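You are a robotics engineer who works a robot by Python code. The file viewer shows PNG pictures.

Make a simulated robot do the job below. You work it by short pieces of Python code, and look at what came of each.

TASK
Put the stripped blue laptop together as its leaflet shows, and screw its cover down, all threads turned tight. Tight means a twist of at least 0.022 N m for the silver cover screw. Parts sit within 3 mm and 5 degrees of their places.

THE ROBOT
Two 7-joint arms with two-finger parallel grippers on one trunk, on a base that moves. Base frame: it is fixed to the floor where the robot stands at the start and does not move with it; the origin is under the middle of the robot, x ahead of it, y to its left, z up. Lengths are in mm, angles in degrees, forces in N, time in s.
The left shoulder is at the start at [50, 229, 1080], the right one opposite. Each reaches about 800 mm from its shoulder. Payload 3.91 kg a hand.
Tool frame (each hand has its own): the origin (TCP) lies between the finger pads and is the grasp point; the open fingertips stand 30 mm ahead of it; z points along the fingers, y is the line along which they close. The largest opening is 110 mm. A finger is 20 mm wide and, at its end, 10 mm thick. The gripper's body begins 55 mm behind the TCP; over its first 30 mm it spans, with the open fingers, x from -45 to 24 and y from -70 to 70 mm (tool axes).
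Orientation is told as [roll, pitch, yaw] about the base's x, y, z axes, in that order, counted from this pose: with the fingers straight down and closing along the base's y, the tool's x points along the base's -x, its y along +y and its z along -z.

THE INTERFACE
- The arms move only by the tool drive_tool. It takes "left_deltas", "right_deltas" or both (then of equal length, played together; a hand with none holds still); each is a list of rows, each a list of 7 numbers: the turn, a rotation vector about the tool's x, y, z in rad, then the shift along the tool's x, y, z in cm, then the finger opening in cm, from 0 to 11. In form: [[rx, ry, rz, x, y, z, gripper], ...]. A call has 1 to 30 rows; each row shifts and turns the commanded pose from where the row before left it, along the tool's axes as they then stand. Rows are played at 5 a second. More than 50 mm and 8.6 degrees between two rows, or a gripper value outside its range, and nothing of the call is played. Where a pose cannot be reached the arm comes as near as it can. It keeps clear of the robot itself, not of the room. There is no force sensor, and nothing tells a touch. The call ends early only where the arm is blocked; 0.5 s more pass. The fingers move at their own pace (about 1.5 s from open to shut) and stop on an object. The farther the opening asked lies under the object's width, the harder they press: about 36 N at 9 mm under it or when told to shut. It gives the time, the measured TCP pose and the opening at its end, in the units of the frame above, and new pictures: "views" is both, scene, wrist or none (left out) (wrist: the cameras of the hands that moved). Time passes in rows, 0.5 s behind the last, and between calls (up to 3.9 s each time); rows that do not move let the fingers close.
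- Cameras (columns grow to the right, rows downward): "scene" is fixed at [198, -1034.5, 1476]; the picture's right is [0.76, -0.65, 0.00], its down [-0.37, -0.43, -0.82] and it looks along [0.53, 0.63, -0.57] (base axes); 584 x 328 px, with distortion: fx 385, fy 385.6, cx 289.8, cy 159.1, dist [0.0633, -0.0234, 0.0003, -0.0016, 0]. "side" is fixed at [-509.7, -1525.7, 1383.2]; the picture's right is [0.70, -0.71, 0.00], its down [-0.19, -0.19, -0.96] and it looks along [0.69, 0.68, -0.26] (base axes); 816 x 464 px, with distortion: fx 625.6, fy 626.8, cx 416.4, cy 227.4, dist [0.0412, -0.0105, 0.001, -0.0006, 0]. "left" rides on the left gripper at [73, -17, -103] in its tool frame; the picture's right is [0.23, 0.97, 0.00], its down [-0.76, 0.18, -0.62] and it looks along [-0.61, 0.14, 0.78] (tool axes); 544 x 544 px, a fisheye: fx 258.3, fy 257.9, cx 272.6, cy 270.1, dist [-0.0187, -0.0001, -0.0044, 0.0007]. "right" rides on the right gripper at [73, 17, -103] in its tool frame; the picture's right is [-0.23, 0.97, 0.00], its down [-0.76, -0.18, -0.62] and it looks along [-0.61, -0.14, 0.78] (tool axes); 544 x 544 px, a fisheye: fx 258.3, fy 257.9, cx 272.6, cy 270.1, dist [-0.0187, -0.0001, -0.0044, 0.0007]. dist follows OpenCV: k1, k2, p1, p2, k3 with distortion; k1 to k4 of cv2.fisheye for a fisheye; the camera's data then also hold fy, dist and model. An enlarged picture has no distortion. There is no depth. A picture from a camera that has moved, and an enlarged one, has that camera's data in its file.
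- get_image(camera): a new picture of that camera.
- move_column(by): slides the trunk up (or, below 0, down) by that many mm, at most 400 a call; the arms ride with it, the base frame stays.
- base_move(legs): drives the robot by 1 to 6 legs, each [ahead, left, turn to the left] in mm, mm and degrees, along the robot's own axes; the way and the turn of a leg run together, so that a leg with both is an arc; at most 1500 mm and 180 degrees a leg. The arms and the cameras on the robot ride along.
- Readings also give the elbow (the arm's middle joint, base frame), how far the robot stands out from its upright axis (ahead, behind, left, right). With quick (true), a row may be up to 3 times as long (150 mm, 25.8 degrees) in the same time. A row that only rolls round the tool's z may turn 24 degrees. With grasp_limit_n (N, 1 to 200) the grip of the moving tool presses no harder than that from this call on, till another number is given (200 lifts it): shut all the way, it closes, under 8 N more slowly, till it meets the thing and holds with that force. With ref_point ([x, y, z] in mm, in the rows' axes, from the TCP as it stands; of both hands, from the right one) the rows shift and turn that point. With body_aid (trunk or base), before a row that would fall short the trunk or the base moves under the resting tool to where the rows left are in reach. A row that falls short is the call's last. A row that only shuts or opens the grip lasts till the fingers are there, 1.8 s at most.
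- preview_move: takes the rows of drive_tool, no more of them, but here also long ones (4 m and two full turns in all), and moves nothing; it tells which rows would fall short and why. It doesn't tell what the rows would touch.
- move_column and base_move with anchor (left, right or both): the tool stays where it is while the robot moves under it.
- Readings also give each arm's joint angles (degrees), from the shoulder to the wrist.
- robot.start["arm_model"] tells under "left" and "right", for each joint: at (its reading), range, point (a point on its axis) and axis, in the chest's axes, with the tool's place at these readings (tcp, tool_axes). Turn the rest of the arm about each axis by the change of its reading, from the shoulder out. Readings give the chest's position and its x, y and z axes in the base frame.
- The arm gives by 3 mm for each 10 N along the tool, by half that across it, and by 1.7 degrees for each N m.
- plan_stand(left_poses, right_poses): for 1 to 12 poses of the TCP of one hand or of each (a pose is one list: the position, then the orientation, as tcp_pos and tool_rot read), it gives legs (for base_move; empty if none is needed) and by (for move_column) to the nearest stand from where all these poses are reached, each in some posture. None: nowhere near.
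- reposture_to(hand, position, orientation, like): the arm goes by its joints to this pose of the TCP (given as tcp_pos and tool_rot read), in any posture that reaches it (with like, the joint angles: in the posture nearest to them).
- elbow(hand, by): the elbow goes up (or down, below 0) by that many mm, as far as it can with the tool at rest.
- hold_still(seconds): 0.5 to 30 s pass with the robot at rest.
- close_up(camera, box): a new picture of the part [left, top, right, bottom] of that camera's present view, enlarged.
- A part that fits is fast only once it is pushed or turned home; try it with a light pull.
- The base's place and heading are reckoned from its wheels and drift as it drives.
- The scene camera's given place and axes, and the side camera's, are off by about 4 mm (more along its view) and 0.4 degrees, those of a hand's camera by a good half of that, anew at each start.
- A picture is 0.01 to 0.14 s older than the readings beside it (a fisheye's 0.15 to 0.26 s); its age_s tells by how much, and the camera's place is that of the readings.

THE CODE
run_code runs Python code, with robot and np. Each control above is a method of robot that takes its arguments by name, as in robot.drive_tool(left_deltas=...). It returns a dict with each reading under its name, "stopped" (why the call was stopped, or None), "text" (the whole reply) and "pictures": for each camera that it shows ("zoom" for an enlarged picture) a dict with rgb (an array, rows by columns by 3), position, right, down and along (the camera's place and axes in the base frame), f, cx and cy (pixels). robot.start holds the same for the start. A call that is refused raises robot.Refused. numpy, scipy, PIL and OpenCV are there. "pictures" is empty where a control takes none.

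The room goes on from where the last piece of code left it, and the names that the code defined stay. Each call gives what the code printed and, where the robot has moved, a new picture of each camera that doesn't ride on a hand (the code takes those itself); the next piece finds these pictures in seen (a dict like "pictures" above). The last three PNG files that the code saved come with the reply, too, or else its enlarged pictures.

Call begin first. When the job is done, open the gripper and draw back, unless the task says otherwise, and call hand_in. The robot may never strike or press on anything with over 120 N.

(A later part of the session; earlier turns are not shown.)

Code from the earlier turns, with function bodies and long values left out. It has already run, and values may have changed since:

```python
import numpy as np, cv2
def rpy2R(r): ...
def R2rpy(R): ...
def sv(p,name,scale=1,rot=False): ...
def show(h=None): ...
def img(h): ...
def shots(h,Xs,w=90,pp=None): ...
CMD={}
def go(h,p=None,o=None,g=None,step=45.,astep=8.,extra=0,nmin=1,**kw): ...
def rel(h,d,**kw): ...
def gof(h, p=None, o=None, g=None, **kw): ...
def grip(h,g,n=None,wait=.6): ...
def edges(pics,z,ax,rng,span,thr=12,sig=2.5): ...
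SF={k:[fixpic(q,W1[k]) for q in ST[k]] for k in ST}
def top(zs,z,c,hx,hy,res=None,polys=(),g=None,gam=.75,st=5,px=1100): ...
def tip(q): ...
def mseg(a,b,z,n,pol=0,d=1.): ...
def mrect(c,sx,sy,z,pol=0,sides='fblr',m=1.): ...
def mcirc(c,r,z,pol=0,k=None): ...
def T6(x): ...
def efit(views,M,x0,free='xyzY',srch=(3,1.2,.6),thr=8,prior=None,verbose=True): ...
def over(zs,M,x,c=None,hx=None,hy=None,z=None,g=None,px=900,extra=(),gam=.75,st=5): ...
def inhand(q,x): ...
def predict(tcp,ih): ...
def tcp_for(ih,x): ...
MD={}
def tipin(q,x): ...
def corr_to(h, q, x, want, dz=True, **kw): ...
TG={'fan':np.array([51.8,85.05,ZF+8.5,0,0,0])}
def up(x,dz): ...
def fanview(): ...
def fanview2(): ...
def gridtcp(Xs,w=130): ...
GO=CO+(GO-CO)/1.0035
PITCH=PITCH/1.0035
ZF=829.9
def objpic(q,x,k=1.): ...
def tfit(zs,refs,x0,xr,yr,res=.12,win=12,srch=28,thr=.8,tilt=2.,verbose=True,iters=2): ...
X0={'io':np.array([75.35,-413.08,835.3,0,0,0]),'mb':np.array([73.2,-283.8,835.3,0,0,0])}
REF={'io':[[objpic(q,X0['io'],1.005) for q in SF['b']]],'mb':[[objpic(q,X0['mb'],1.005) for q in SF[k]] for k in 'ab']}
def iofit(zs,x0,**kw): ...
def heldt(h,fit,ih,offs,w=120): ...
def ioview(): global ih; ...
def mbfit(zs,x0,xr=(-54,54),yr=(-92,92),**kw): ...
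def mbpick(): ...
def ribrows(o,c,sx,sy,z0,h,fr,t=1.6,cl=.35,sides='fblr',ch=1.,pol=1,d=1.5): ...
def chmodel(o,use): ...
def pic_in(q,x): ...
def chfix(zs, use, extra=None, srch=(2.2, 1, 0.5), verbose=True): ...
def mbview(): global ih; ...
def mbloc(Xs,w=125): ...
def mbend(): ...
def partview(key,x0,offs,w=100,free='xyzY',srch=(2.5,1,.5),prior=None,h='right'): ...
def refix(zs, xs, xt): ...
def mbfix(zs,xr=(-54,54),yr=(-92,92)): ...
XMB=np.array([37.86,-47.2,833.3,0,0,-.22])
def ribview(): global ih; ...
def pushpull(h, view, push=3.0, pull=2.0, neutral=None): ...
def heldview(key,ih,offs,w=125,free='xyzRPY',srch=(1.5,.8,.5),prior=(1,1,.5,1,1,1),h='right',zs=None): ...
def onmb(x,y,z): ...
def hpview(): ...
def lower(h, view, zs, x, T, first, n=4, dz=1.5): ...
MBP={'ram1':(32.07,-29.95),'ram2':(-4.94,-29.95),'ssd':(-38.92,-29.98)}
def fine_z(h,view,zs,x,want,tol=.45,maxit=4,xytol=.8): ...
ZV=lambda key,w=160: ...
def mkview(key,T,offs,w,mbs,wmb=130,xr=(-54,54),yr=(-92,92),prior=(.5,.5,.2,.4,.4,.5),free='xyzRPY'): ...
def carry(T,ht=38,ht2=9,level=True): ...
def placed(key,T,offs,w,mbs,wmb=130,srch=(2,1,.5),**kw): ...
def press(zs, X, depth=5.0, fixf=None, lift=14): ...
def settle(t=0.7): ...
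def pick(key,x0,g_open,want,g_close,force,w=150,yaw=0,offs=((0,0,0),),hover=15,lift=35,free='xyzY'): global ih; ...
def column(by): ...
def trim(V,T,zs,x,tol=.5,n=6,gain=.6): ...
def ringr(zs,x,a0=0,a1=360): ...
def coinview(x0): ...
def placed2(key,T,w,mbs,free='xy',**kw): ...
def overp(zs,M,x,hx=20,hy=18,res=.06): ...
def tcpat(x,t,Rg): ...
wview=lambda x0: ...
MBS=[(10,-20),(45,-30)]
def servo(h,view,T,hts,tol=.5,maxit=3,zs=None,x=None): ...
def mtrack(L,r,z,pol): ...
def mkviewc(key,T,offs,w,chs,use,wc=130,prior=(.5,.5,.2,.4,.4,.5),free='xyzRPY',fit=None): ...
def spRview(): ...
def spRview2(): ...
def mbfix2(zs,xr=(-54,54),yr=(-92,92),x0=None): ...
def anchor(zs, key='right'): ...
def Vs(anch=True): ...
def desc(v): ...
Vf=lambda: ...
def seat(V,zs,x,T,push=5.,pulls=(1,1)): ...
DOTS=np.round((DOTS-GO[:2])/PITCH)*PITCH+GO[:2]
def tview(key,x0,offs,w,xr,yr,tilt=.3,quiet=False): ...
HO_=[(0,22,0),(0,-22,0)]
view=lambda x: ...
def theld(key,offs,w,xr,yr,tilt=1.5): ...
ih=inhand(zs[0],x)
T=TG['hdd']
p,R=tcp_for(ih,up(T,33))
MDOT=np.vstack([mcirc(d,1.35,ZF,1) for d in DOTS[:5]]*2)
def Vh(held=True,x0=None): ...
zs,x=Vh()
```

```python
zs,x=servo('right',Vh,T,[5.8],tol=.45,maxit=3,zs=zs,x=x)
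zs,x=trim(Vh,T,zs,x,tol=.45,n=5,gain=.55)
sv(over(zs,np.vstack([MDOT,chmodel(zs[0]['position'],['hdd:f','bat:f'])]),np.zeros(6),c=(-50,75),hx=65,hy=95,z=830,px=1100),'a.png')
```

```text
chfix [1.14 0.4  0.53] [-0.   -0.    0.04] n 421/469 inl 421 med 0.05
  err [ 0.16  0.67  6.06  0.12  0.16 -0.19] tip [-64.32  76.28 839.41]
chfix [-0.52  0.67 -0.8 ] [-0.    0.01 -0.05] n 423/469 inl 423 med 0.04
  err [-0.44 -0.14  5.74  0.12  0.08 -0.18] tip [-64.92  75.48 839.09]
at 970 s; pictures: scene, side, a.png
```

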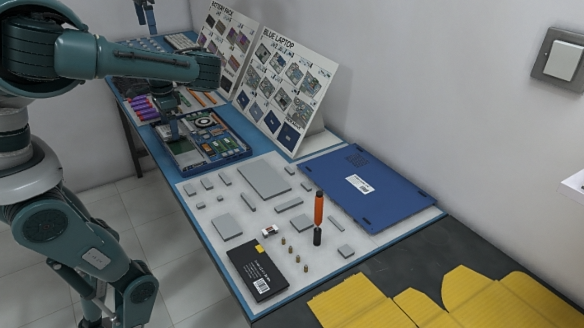

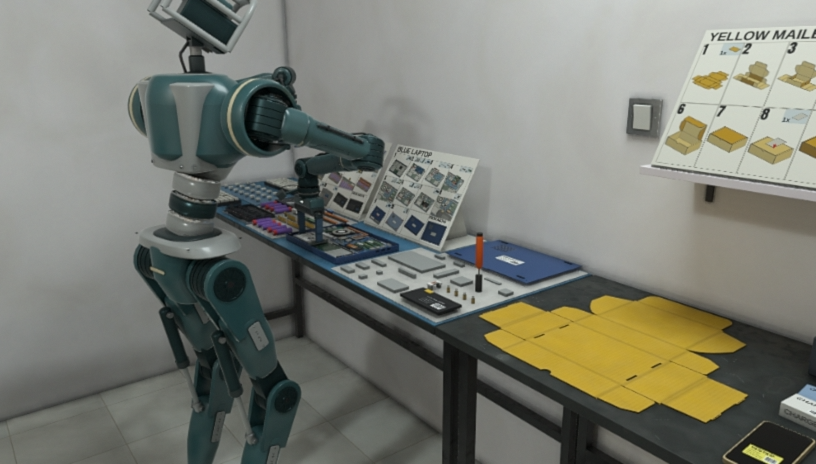

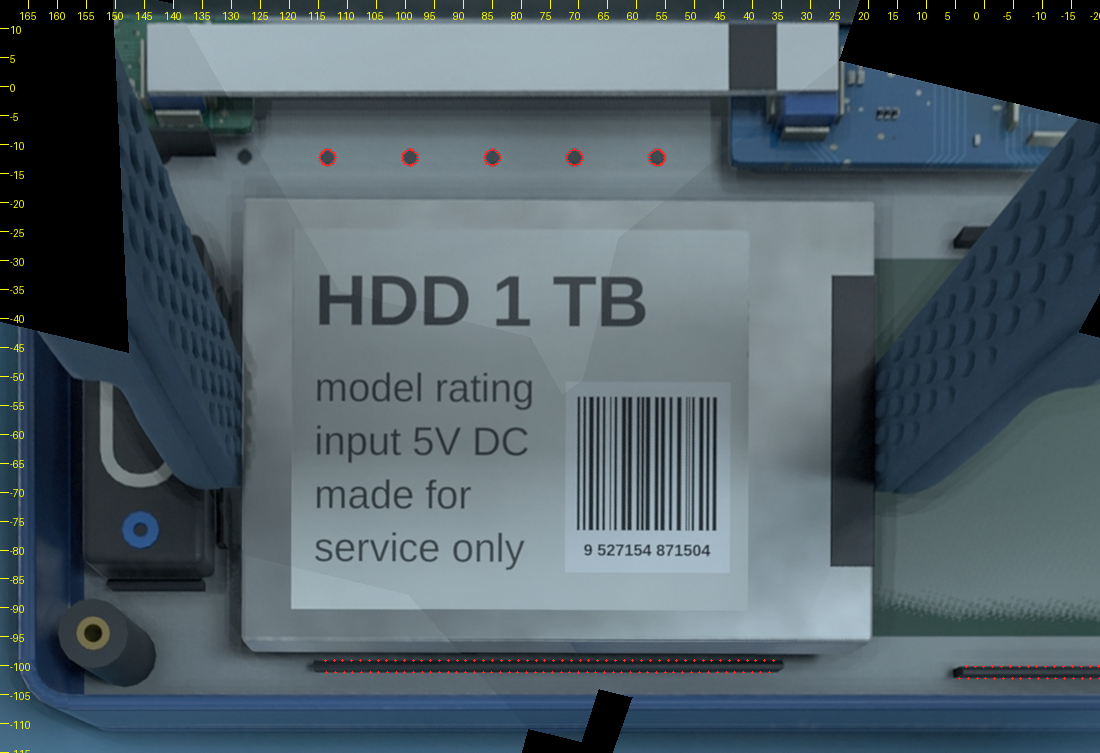

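```python
grip('right',104,wait=.8)
zs,x=Vh(False)
sv(over(zs,np.vstack([MDOT,chmodel(zs[0]['position'],['hdd:f','bat:f'])]),np.zeros(6),c=(-50,75),hx=65,hy=95,z=830,px=1100),'a.png')
```

```text
chfix [ 1.42 -0.31 -0.67] [-0.01  0.    0.11] n 419/469 inl 419 med 0.05
  err [-0.36 -0.06 -0.16  0.12 -0.02  0.06] tip [-64.91  75.47 839.09]
at 971 s; pictures: scene, side, a.png
```

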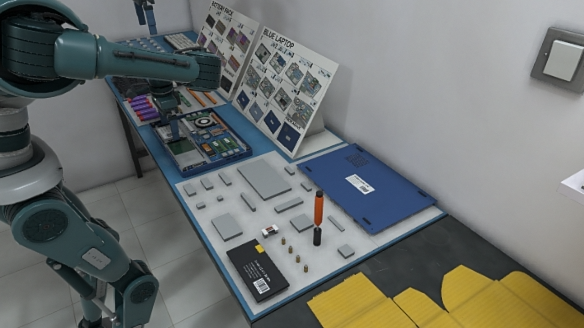

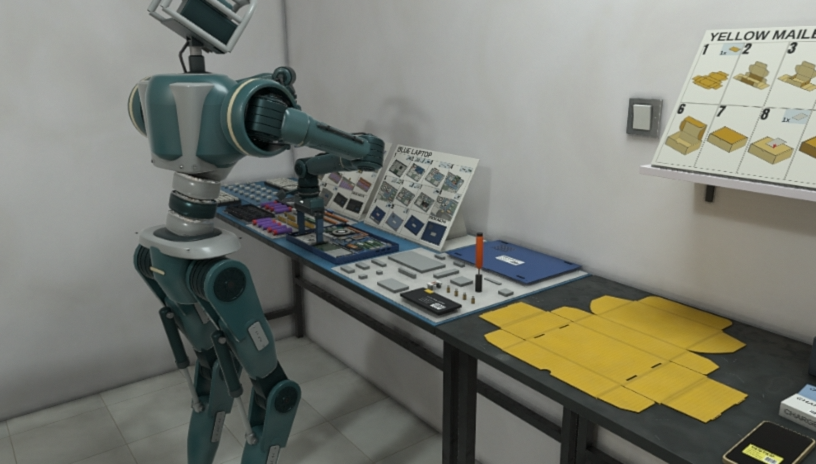

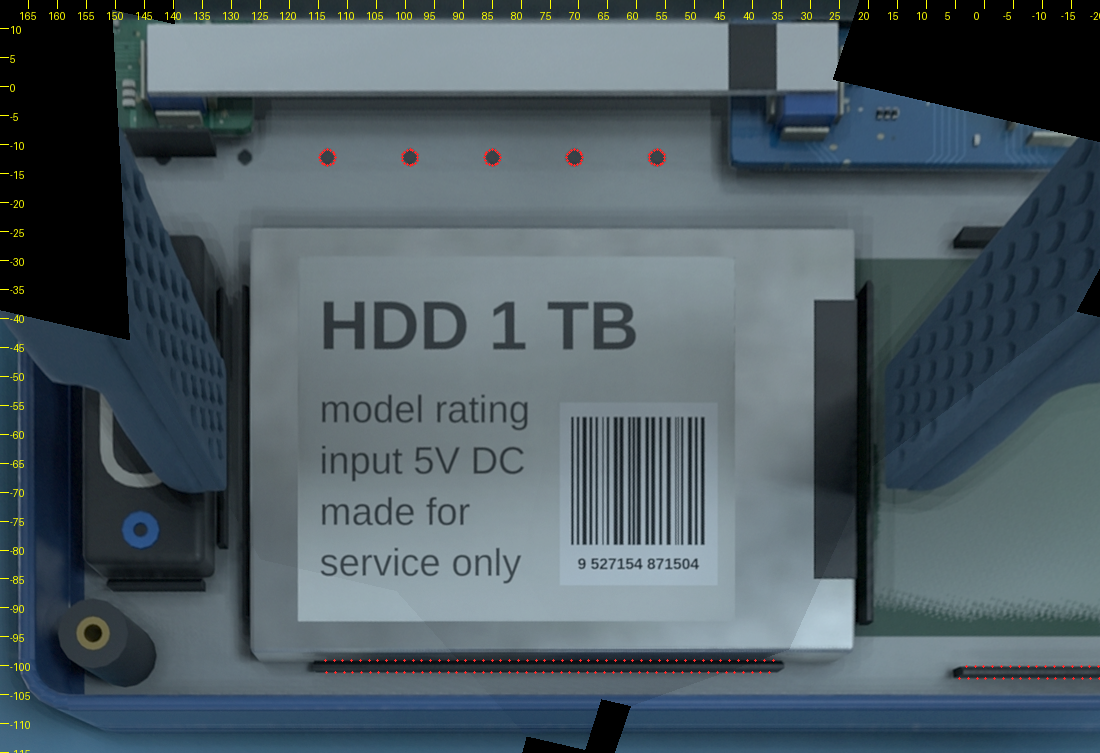

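```python
pv=CMD['right'][0].copy()
off=zs[0]['tcp'][0]-CMD['right'][0]
rel('right',[0,0,6],step=3); zs_=[dict(zs[0])]; zs_[0]['tcp']=(zs[0]['tcp'][0]+[0,0,6],zs[0]['tcp'][1])
press(zs_,T[:3],depth=6.,lift=8)
grip('right',104,wait=.5); go('right',pv+[0,0,1],step=3); settle(.6)
zs,x=Vh(False)
```

```text
chfix [ 1.37 -0.28 -0.59] [-0.01  0.    0.13] n 413/469 inl 413 med 0.05
  err [-0.07  0.16 -0.16  0.09  0.    0.07] tip [-65.1   75.33 839.22]
at 987 s; pictures: scene, side, 2423_zoom.png, 2424_zoom.png, 2425_zoom.png
```

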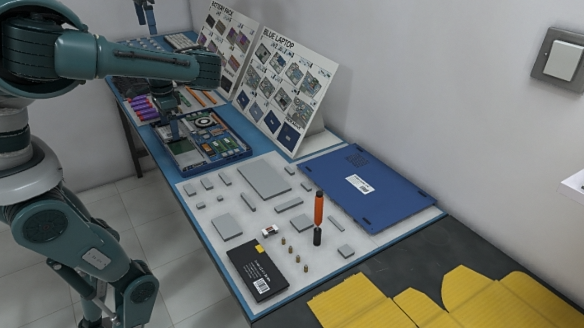

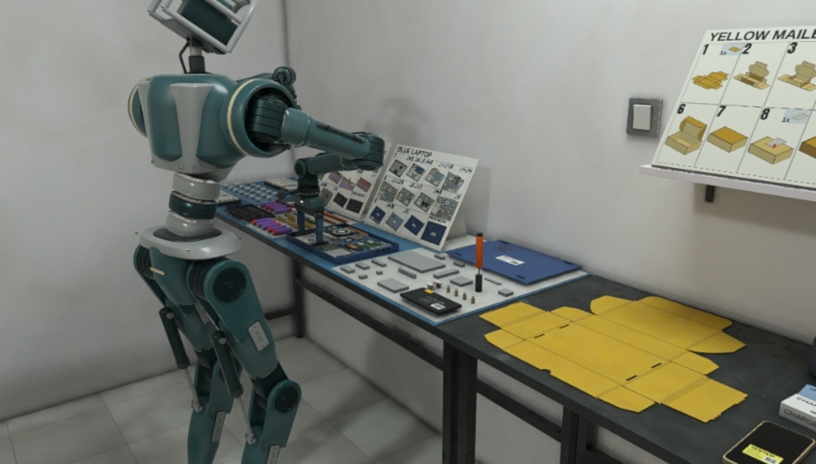

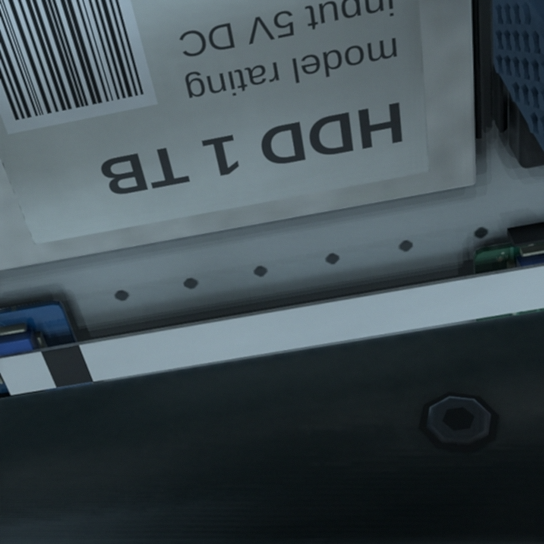

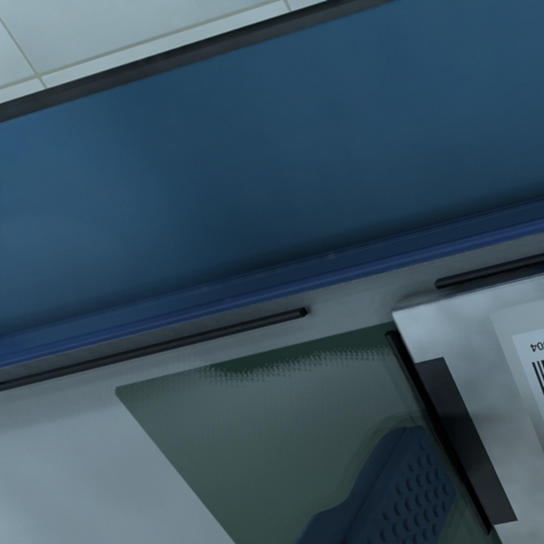

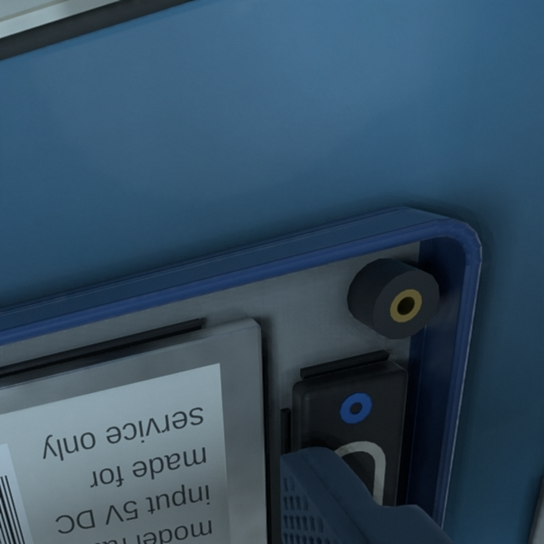

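```python
def drag(X,off,d,depth=1.6,lift=8):
    X=np.array(X,float)
    go('right',X+[0,0,32]-off,step=6); go('right',X+[0,0,29.4-depth]-off,step=1.2); settle(.5)
    rel('right',np.r_[d,0],step=1); settle(.5)
    rel('right',[0,0,depth+lift],step=2)
off=zs[0]['tcp'][0]-CMD['right'][0]
rel('right',[0,0,6],step=3); grip('right',0,10,wait=.3)
drag(T[:3],off,(-2,-2),depth=2.2)
grip('right',104,wait=.5); go('right',pv+[0,0,1],step=3); settle(.6)
zs,x=Vh(False)
sv(top(zs,837,(-50,75),65,95),'a.png')
```

```text
chfix [0.8  1.34 0.49] [ 0.   -0.    0.02] n 414/469 inl 414 med 0.05
  err [-0.13  0.24  0.06  0.06  0.06  0.03] tip [-65.92  75.52 839.57]
at 1002 s; pictures: scene, side, a.png
```

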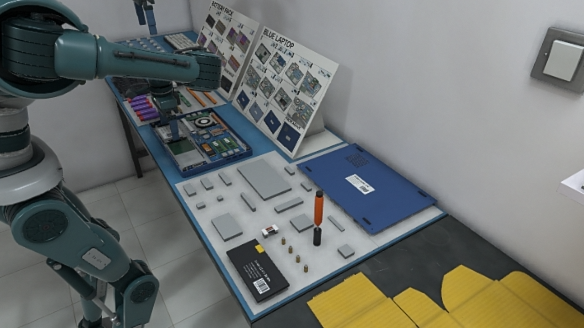

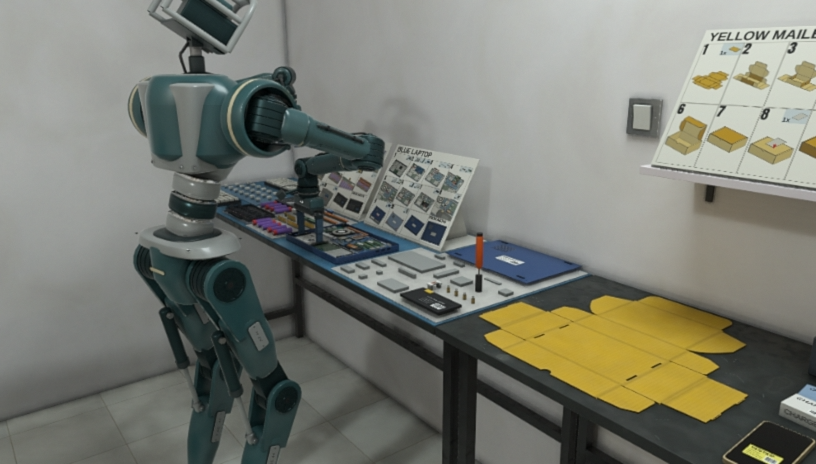

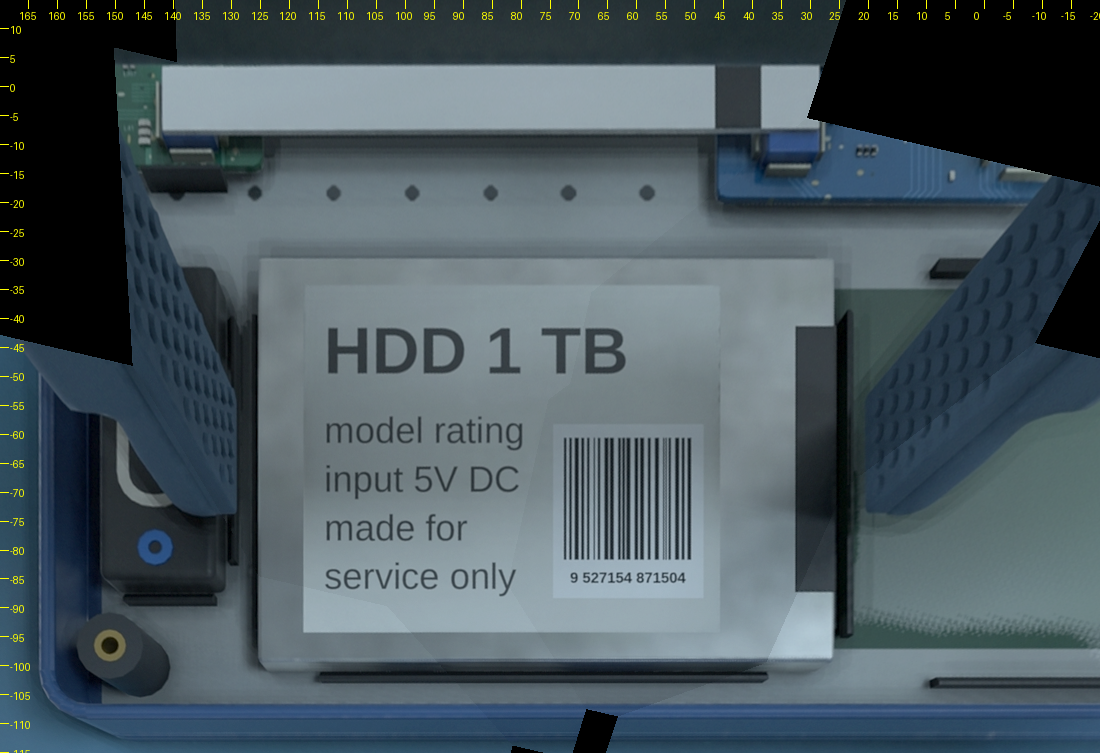

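```python
print({k:(np.unique(np.round(v[:,2],1)),np.round(v[:,:2].min(0),1),np.round(v[:,:2].max(0),1)) for k,v in MD.items()}); print(MBS, MBP)
rel('right',[0,0,25],step=10); gof('right',[40,-40,890],g=110,step=30); show('right')
pp=img('right'); zs=shots('right',[[60,-70,834],[15,-75,834],[22,10,834],[70,0,834]],140,pp); zs=mbfix2(zs)
sv(top(zs,835,(38,-45),60,100),'a.png')
```

```text
{'fan': (array([0.]), array([-28.8, -30.8]), array([33.4, 30.8])), 'rib': (array([0.]), array([ -5.5, -56.4]), array([ 5.5, 56.4])), 'hp': (array([0. , 0.2, 2.5]), array([-17.8, -19.8]), array([ 39.7, 111. ])), 'ssd': (array([0. , 1.9]), array([ -9.5, -40. ]), array([11., 40.])), 'ram': (array([0. , 1.4]), array([-13.4, -34. ]), array([13.4, 34. ])), 'coin': (array([0.]), array([ -5.7, -10. ]), array([10., 10.])), 'wifi': (array([0. , 1. , 1.8]), array([-15. ,  -9.5]), array([15., 10.])), 'spk': (array([0.]), array([-25. ,  -6.5]), array([25. ,  6.5]))}
[(10, -20), (45, -30)] {'ram1': (32.07, -29.95), 'ram2': (-4.94, -29.95), 'ssd': (-38.92, -29.98), 'wifi': array([-14.939,  73.119]), 'coin': array([-15.915,  40.12 ])}
right [ 40.8 -40.3 889.1] [0.2 0.1 0.2] open 110.0 J [ 74  32 -99  94  75 -74  78] elb z 1167 t 1007.5
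at 1008 s; pictures: scene, side, a.png
```

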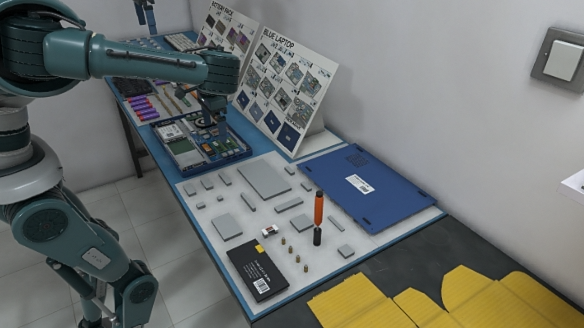

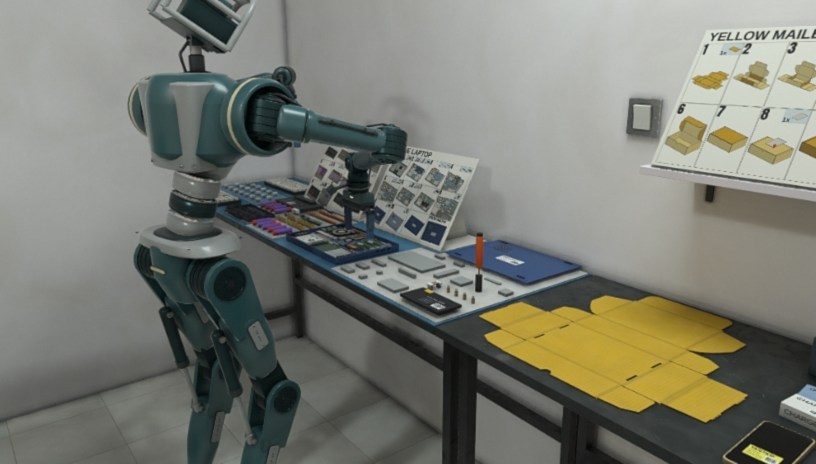

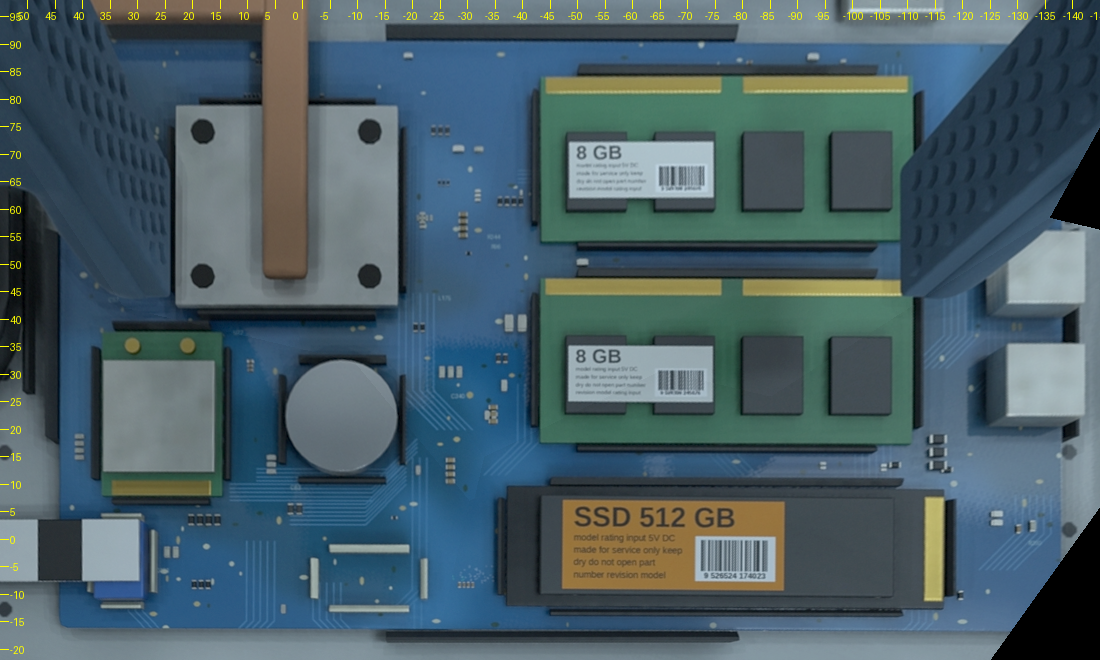

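```python
SM=[('ssd','ssd',1.9),('ram1','ram',1.4),('ram2','ram',1.4),('coin','coin',0),('wifi','wifi',1.8)]
pv=CMD['right'][0].copy()
def meas5():
    pp=img('right'); zs=shots('right',[[60,-70,834],[15,-75,834],[22,10,834],[70,0,834]],140,pp); zs=mbfix2(zs); out={}
    for k,m,h in SM:
        x=efit(zs,MD[m],TG[k],'xy' if k=='coin' else 'xyY',(1.2,.6),verbose=False); out[k]=(x-TG[k])[[0,1,5]]
    print({k:np.round(v,2).tolist() for k,v in out.items()}); return zs,out
zs,m0=meas5(); off=zs[0]['tcp'][0]-CMD['right'][0]; print(off)
for d in ((1.8,1.8),(-1.8,-1.8)):
    grip('right',0,10,wait=.3)
    for k,m,h in SM:
        X=TG[k][:3]+[-d[0]/2,-d[1]/2,h]
        go('right',X+[0,0,42]-off,step=20); drag(X,off,d,depth=2.2,lift=10)
    go('right',pv,step=20); grip('right',110,wait=.8)
    zs,m1=meas5()
sv(top(zs,835,(38,-45),60,100),'a.png')
```

```text
{'ssd': [0.08, -0.03, 0.45], 'ram1': [-0.33, -0.02, 0.2], 'ram2': [-0.27, -0.04, -0.12], 'coin': [-0.09, -0.1, 0.0], 'wifi': [-0.12, 0.02, 0.14]}
[ 1.532  0.979 -0.321]
{'ssd': [0.12, 0.01, 0.45], 'ram1': [-0.35, -0.01, 0.18], 'ram2': [-0.27, -0.03, -0.11], 'coin': [-0.09, -0.1, 0.0], 'wifi': [-0.14, -0.01, 0.15]}
{'ssd': [0.11, -0.02, 0.44], 'ram1': [-0.33, -0.0, 0.18], 'ram2': [-0.26, -0.04, -0.09], 'coin': [-0.1, -0.12, 0.0], 'wifi': [-0.14, -0.03, 0.11]}
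at 1097 s; pictures: scene, side, a.png
```

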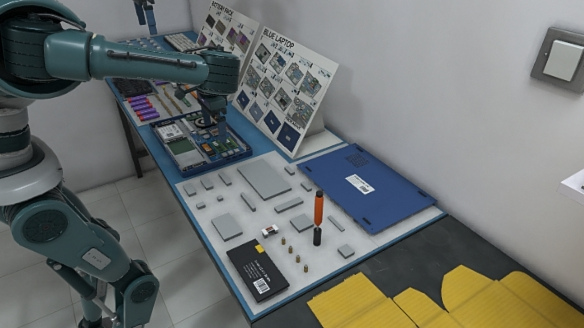

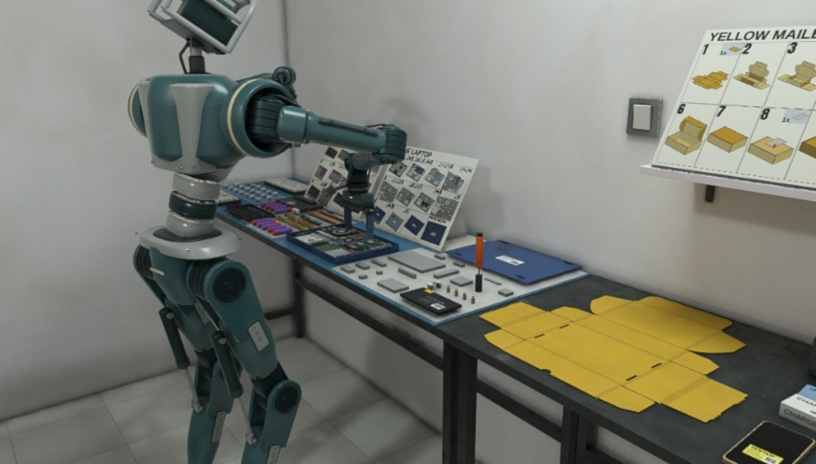

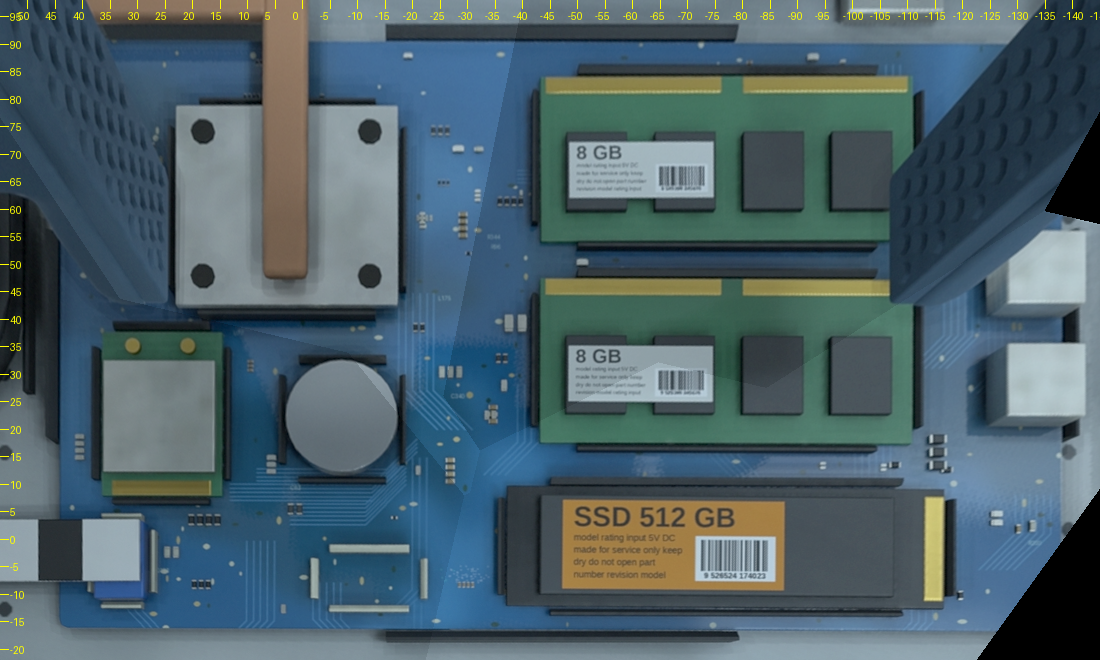

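```python
xb=efit(SF['d'],mrect((0,0),71/1.005,143/1.005,0,0,'fblr',3),[-88.1,-548.6,840.6,0,0,0],'xyY',(1.5,.8,.5))
ref=[objpic(q,xb,1.005) for q in SF['d']]
sv(top(ref,0,(0,0),44,80,st=5,gam=.6),'a.png')
for ax,rng,span in [(0,(-40,40),(10,30)),(0,(-40,40),(32,48)),(0,(-40,40),(-60,-50)),(1,(-76,76),(26,32)),(1,(-76,76),(-33,-30))]:
    print(ax,span,[e for e in edges(ref,0,ax,rng,span,14) if abs(e[0])>20])
print(SF['d'][0]['position'])
go('right',[0,-200,960],[0,0,45],step=35); go('right',[-88,-400,940],[0,0,90],g=90,step=35); gof('right',[-88.1,-549.5,890],step=25); show('right')
```

```text
fit [ -88.3  -548.27  840.6     0.      0.      0.04] n 332/400 inl 268 med 0.03
0 (10, 30) [(-37.6, -21), (-36.4, -19), (-35.5, -250), (-35.1, 54), (35.5, -81), (36.1, 124), (37.85, 26), (38.55, 55)]
0 (32, 48) [(-37.55, -24), (-36.4, -20), (-35.5, -220), (-35.1, 33), (23.25, 212), (35.35, -224), (36.1, 115), (37.9, 24)]
0 (-60, -50) [(-37.8, -25), (-36.5, -22), (-35.5, -298), (-35.0, 81), (-27.8, -20), (-23.7, 437), (-21.95, -150), (-21.6, 93), (-20.9, 24), (-20.55, -156), (-20.2, 194), (35.5, -75), (36.15, 142), (37.25, 32), (39.55, 19)]
1 (26, 32) [(-73.7, -22), (-71.9, -222), (-71.3, 62), (28.7, 186), (50.75, -174), (70.9, -35), (71.55, 95), (74.2, 36), (75.4, 28)]
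1 (-33, -30) [(-75.55, -22), (-73.4, -23), (-71.85, -256), (-71.3, 57), (70.95, -53), (71.55, 142), (73.8, 35), (74.95, 24)]
[ -64.289 -523.496 1109.759]
right [ -88.8 -549.   889.2] [-0.1  0.2 89.9] open 89.8 J [  75  108 -112   99   89  -53  -86] elb z 1259 t 1105.5
at 1106 s; pictures: scene, side, a.png
```

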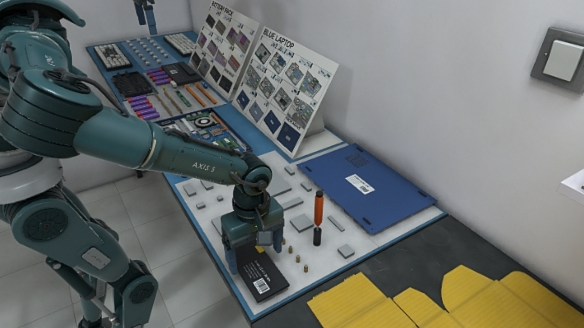

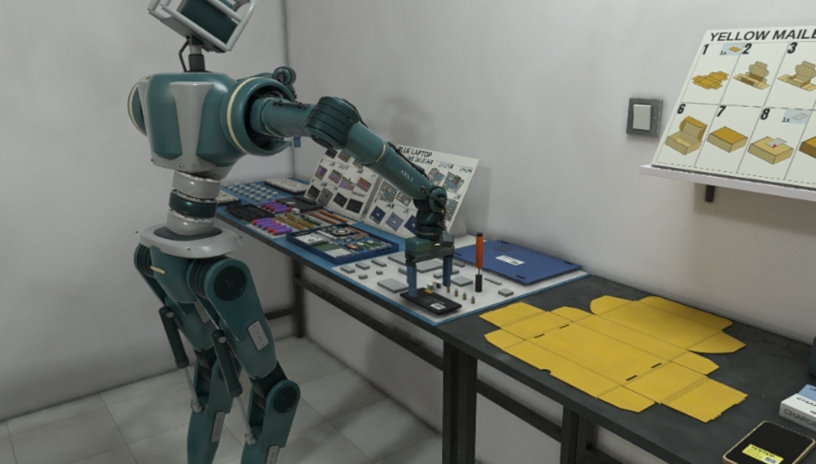

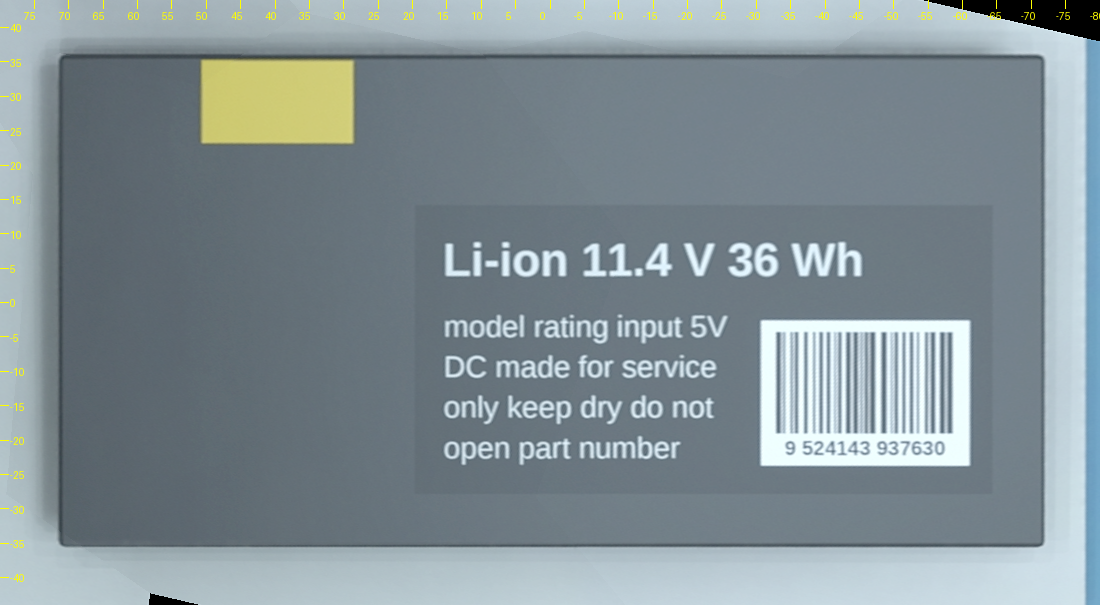

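```python
xb2=xb+np.array([.25,-.18,0,0,0,0])/1.005
REF['bat']=[objpic(q,xb2,1.005) for q in SF['d']]; X0['bat']=np.array([-88.1,-550,839.8,0,0,0])
BO=[(0,-38,0),(5,25,0)]; BR=((-30,36),(-66,55))
view=lambda x:tview('bat',x,BO,140,*BR)
zs,x=view(X0['bat'])
corr_to('right',zs[0],x,[0,0,4],step=4); zs,x=view(x)
zs,x=fine_z('right',view,zs,x,np.array([0,0,-3.6]))
sv(top(zs,x[2],x,60,85,g=90),'a.png')
```

```text
tfit [ -87.81 -549.87  840.2    -0.08   -0.2     0.05] n 374 inl 374 med 0.02
  tip in [ 0.13  0.51 18.9 ] [ 0.03  0.2  89.98]
shift [ -0.07  -0.53 -14.9 ]
tfit [ -88.55 -549.74  840.46    0.12    0.04   -0.02] n 375 inl 374 med 0.02
  tip in [0.61 0.3  4.23] [-0.09  0.3  89.93]
shift [-0.61 -0.28 -7.83]
tfit [ -89.79 -549.82  839.16    0.09    0.02    0.05] n 374 inl 374 med 0.02
  tip in [ 0.88 -0.87 -2.97] [-0.09  0.27 89.92]
shift [-0.88  0.87 -0.63]
tfit [ -88.49 -549.69  839.84    0.06   -0.07   -0.03] n 374 inl 374 med 0.02
  tip in [-0.91  0.34 -2.87] [-0.07  0.27 89.96]
shift [ 0.91 -0.34 -0.73]
tfit [ -87.1  -548.9   839.72   -0.04   -0.09    0.03] n 374 inl 374 med 0.02
  tip in [-0.91  0.25 -3.93] [-0.03  0.15 89.96]
shift [ 0.91 -0.25  0.33]
tfit [ -88.49 -550.17  840.45   -0.13   -0.09    0.1 ] n 374 inl 374 med 0.02
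  tip in [ 0.89  0.18 -3.94] [-0.    0.12 89.98]
at 1113 s; pictures: scene, side, a.png
```

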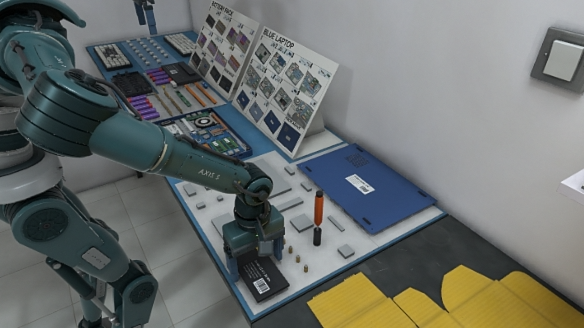

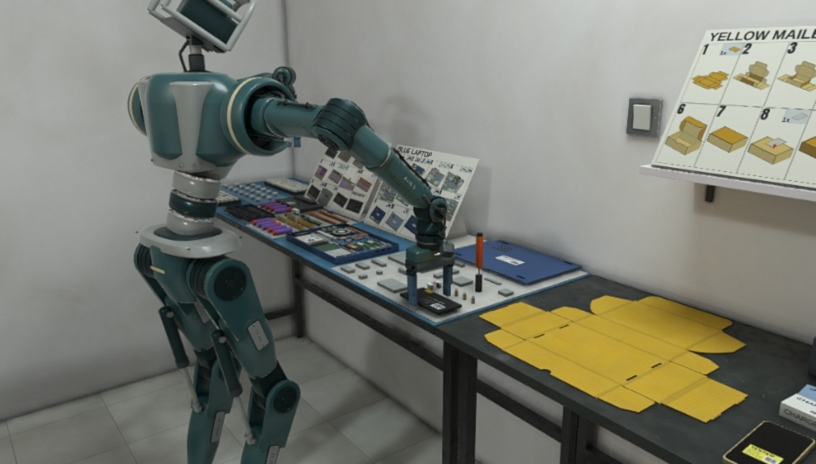

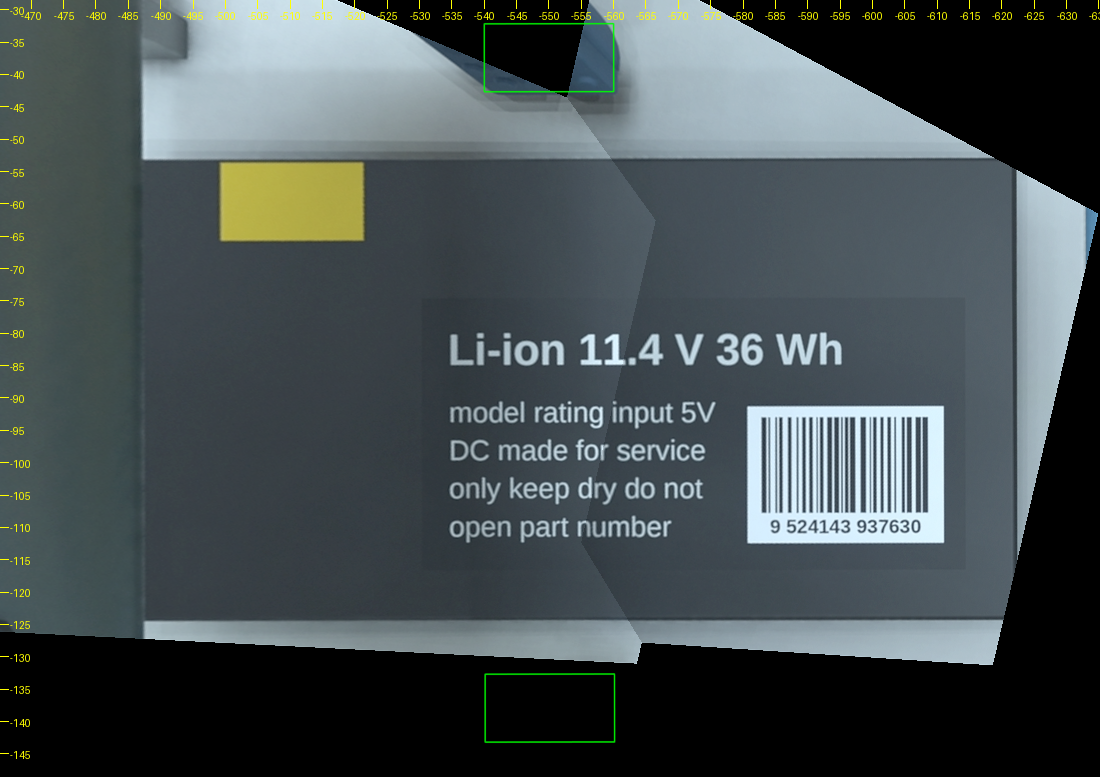

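```python
print('grip',grip('right',60,25,wait=1.2)); zs,x=view(x); ih=inhand(zs[0],x)
rel('right',[0,0,6],step=1.5); settle(.8)
zs,x=theld('bat',BO,140,*BR); ih=inhand(zs[0],x)
rel('right',[0,0,26],step=6); settle(.5)
zs,x=theld('bat',BO,140,*BR); ih=inhand(zs[0],x)
sv(img('right'),'a.png',1.4,True)
```

```text
grip 71.5
tfit [ -87.54 -550.2   840.45    0.1     0.04    0.15] n 375 inl 374 med 0.02
  tip in [-0.21  0.17 -3.95] [-0.1   0.35 89.92]
tfit [ -87.09 -548.97  845.16    0.17    0.08    0.09] n 375 inl 374 med 0.02
  tip in [-0.18  0.16 -3.98] [-0.11  0.34 89.9 ]
tfit [ -86.46 -548.63  870.27    0.16    0.01    0.07] n 375 inl 374 med 0.02
  tip in [-0.18  0.16 -3.98] [-0.11  0.34 89.9 ]
at 1119 s; pictures: scene, side, a.png
```

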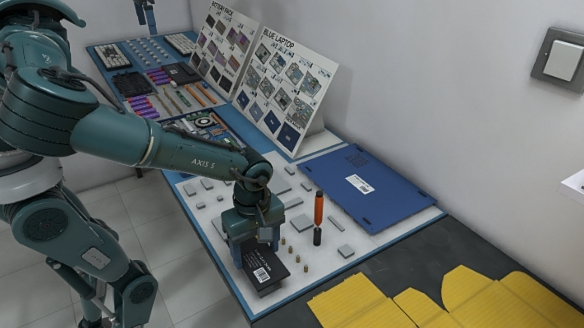

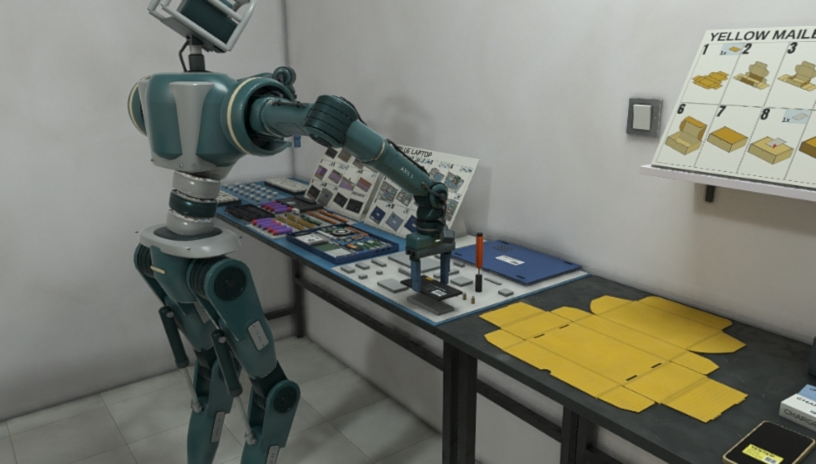

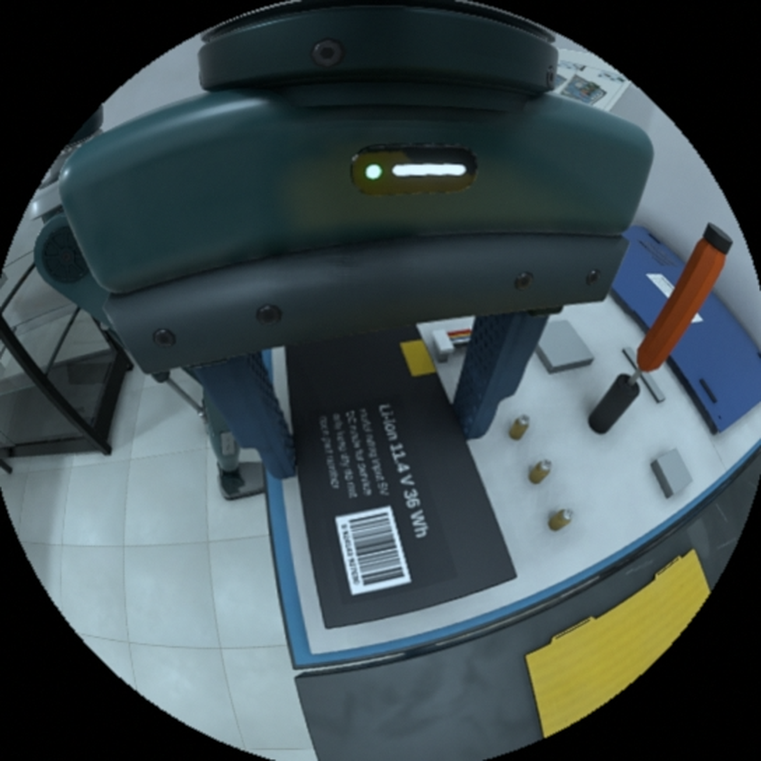

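```python
TG['bat']=np.array([-64.1,-51.6,836.9,0,0,0]); T=TG['bat']+[8.3,0,0,0,0,0]
p,R=tcp_for(ih,up(T,34)); go('right',p,rpy2R([0,0,R2rpy(R)[2]]),step=20)
gof('right',p-[0,0,17],step=5); show('right')
def spk_rows(x): 
    M=MD['spk'].copy(); M[:,:3]+=x[:3]; return M
def Vb(held=True,Tt=None):
    Tt=T if Tt is None else Tt
    pp=img('right'); x0=predict(pp['tcp'],ih) if held else Tt.copy(); p,R=T6(x0)
    zs=shots('right',[p+R@np.array(o,float) for o in BO]+[[-75,-130,830],[-100,-60,830],[10,-115,833]],140,pp)
    zs=chfix(zs,['bat:fr','spR:lfb'],extra=np.vstack([mcirc(d,1.35,ZF,1) for d in DOTR]*2),srch=(2,1,.5))
    x=tfit(zs[:2],REF['bat'],predict(zs[0]['tcp'],ih) if held else Tt,*BR,tilt=2,verbose=False)
    xm=tfit(zs[4:],REF['mb'],XMB,(-54,20),(-92,-50),res=.14,tilt=.1,iters=2,verbose=False)
    print('  err',np.round(x-Tt,2),'tip',np.round(tip(zs[0]),2),'mb',None if xm is None else np.round(xm-XMB,2)); return zs,x
DOTR=np.array([[xx,-143.5] for xx in (-12,2,16,30)]); DOTR=np.round((DOTR-GO[:2])/PITCH)*PITCH+GO[:2]; print(DOTR)
zs,x=Vb()
sv(over(zs,np.vstack([np.vstack([mcirc(d,1.35,ZF,1) for d in DOTR]),chmodel(zs[0]['position'],['bat:fr','spR:lfb'])]),np.zeros(6),c=(-45,-70),hx=80,hy=95,z=830,px=1300),'a.png')
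```

```text
right [-56.6 -51.7 879.5] [-0.1  0.2 89.9] open 71.5 J [  71   36 -103  114   66  -75    6] elb z 1152 t 1127.9
[[ -12.045 -142.683]
 [   2.655 -142.683]
 [  17.354 -142.683]
 [  32.054 -142.683]]
chfix [-0.49  1.06  0.45] [ 0.01  0.01 -0.2 ] n 373/442 inl 325 med 0.05
  err [ 0.45 -0.15 17.08  0.15  0.02 -0.05] tip [-55.53 -51.59 850.03] mb [ 0.34  0.4   0.71  0.78  0.47 -0.16]
at 1128 s; pictures: scene, side, a.png
```

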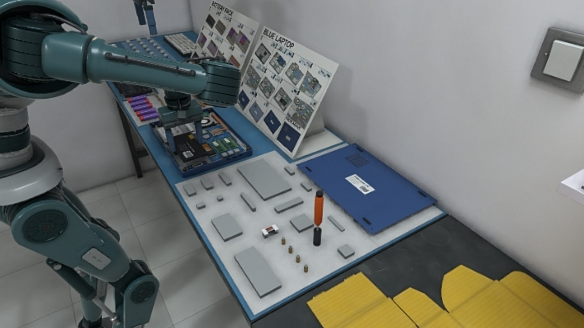

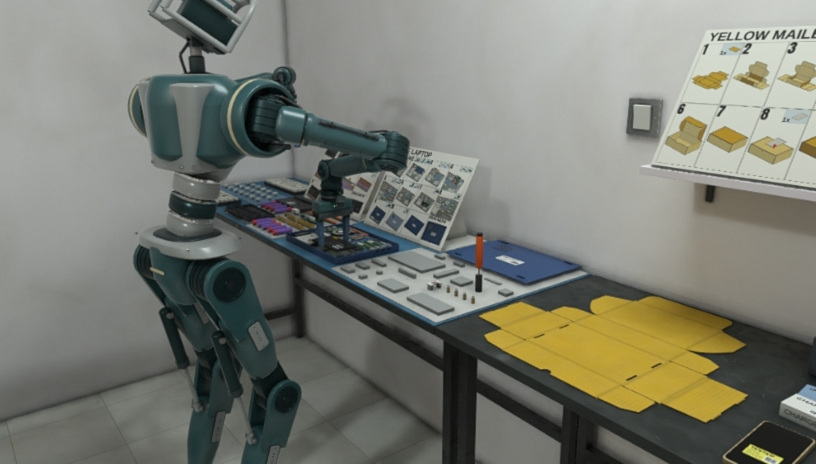

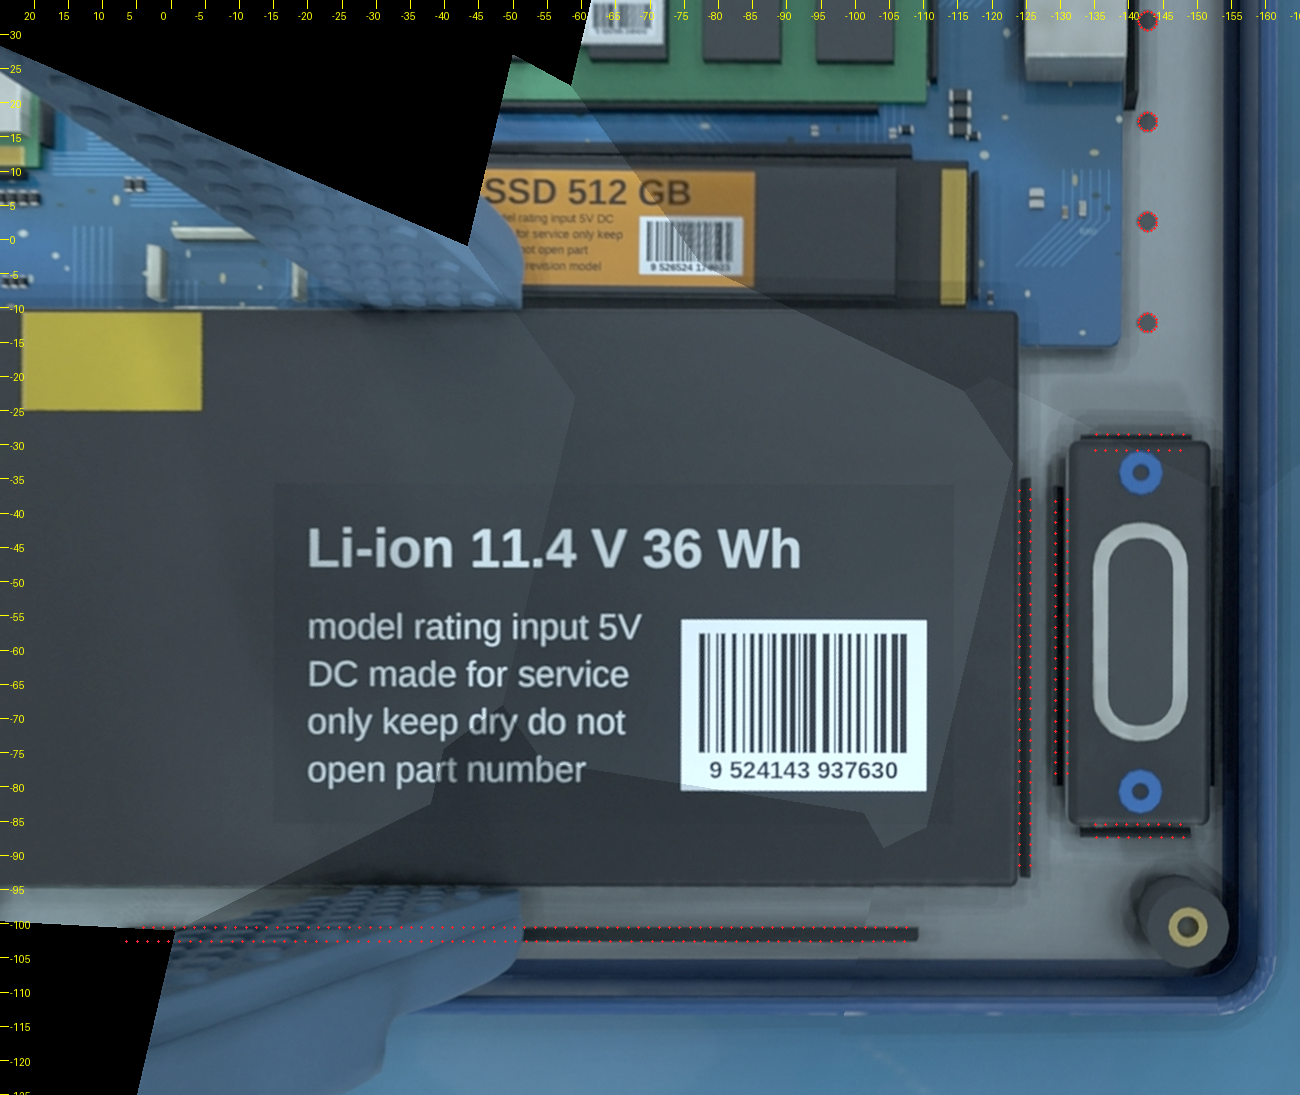

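```python
zs,x=servo('right',Vb,T,[8,3.7],tol=.45,maxit=2,zs=zs,x=x)
for i in range(4):
    e=x-T
    if abs(e[1])<.4 and abs(e[0])<.9: break
    rel('right',[-.4*e[0],-.6*e[1],0]); settle(.5); zs,x=Vb()
sv(over(zs,np.vstack([np.vstack([mcirc(d,1.35,ZF,1) for d in DOTR]),chmodel(zs[0]['position'],['bat:fr','spR:lfb'])]),np.zeros(6),c=(-45,-70),hx=80,hy=95,z=830,px=1100),'a.png')
```

```text
chfix [1.09 0.55 0.7 ] [ 0.    0.   -0.13] n 370/442 inl 326 med 0.06
  err [-0.68 -0.09  7.43  0.16  0.08 -0.07] tip [-56.66 -51.52 840.38] mb [ 0.33  0.35  0.73  0.77  0.53 -0.17]
chfix [0.69 0.25 1.5 ] [ 0.    0.   -0.24] n 368/442 inl 322 med 0.06
  err [-0.49 -0.19  7.97  0.18  0.04 -0.08] tip [-56.47 -51.62 840.92] mb [ 0.37  0.37  0.78  0.82  0.49 -0.18]
chfix [ 1.59 -0.01 -0.33] [ 0.   0.  -0.2] n 356/442 inl 299 med 0.05
  err [ 0.44  0.25  3.34  0.12  0.09 -0.05] tip [-55.54 -51.19 836.29] mb [ 0.37  0.37 -0.27  0.03  0.17 -0.18]
at 1132 s; pictures: scene, side, a.png
```

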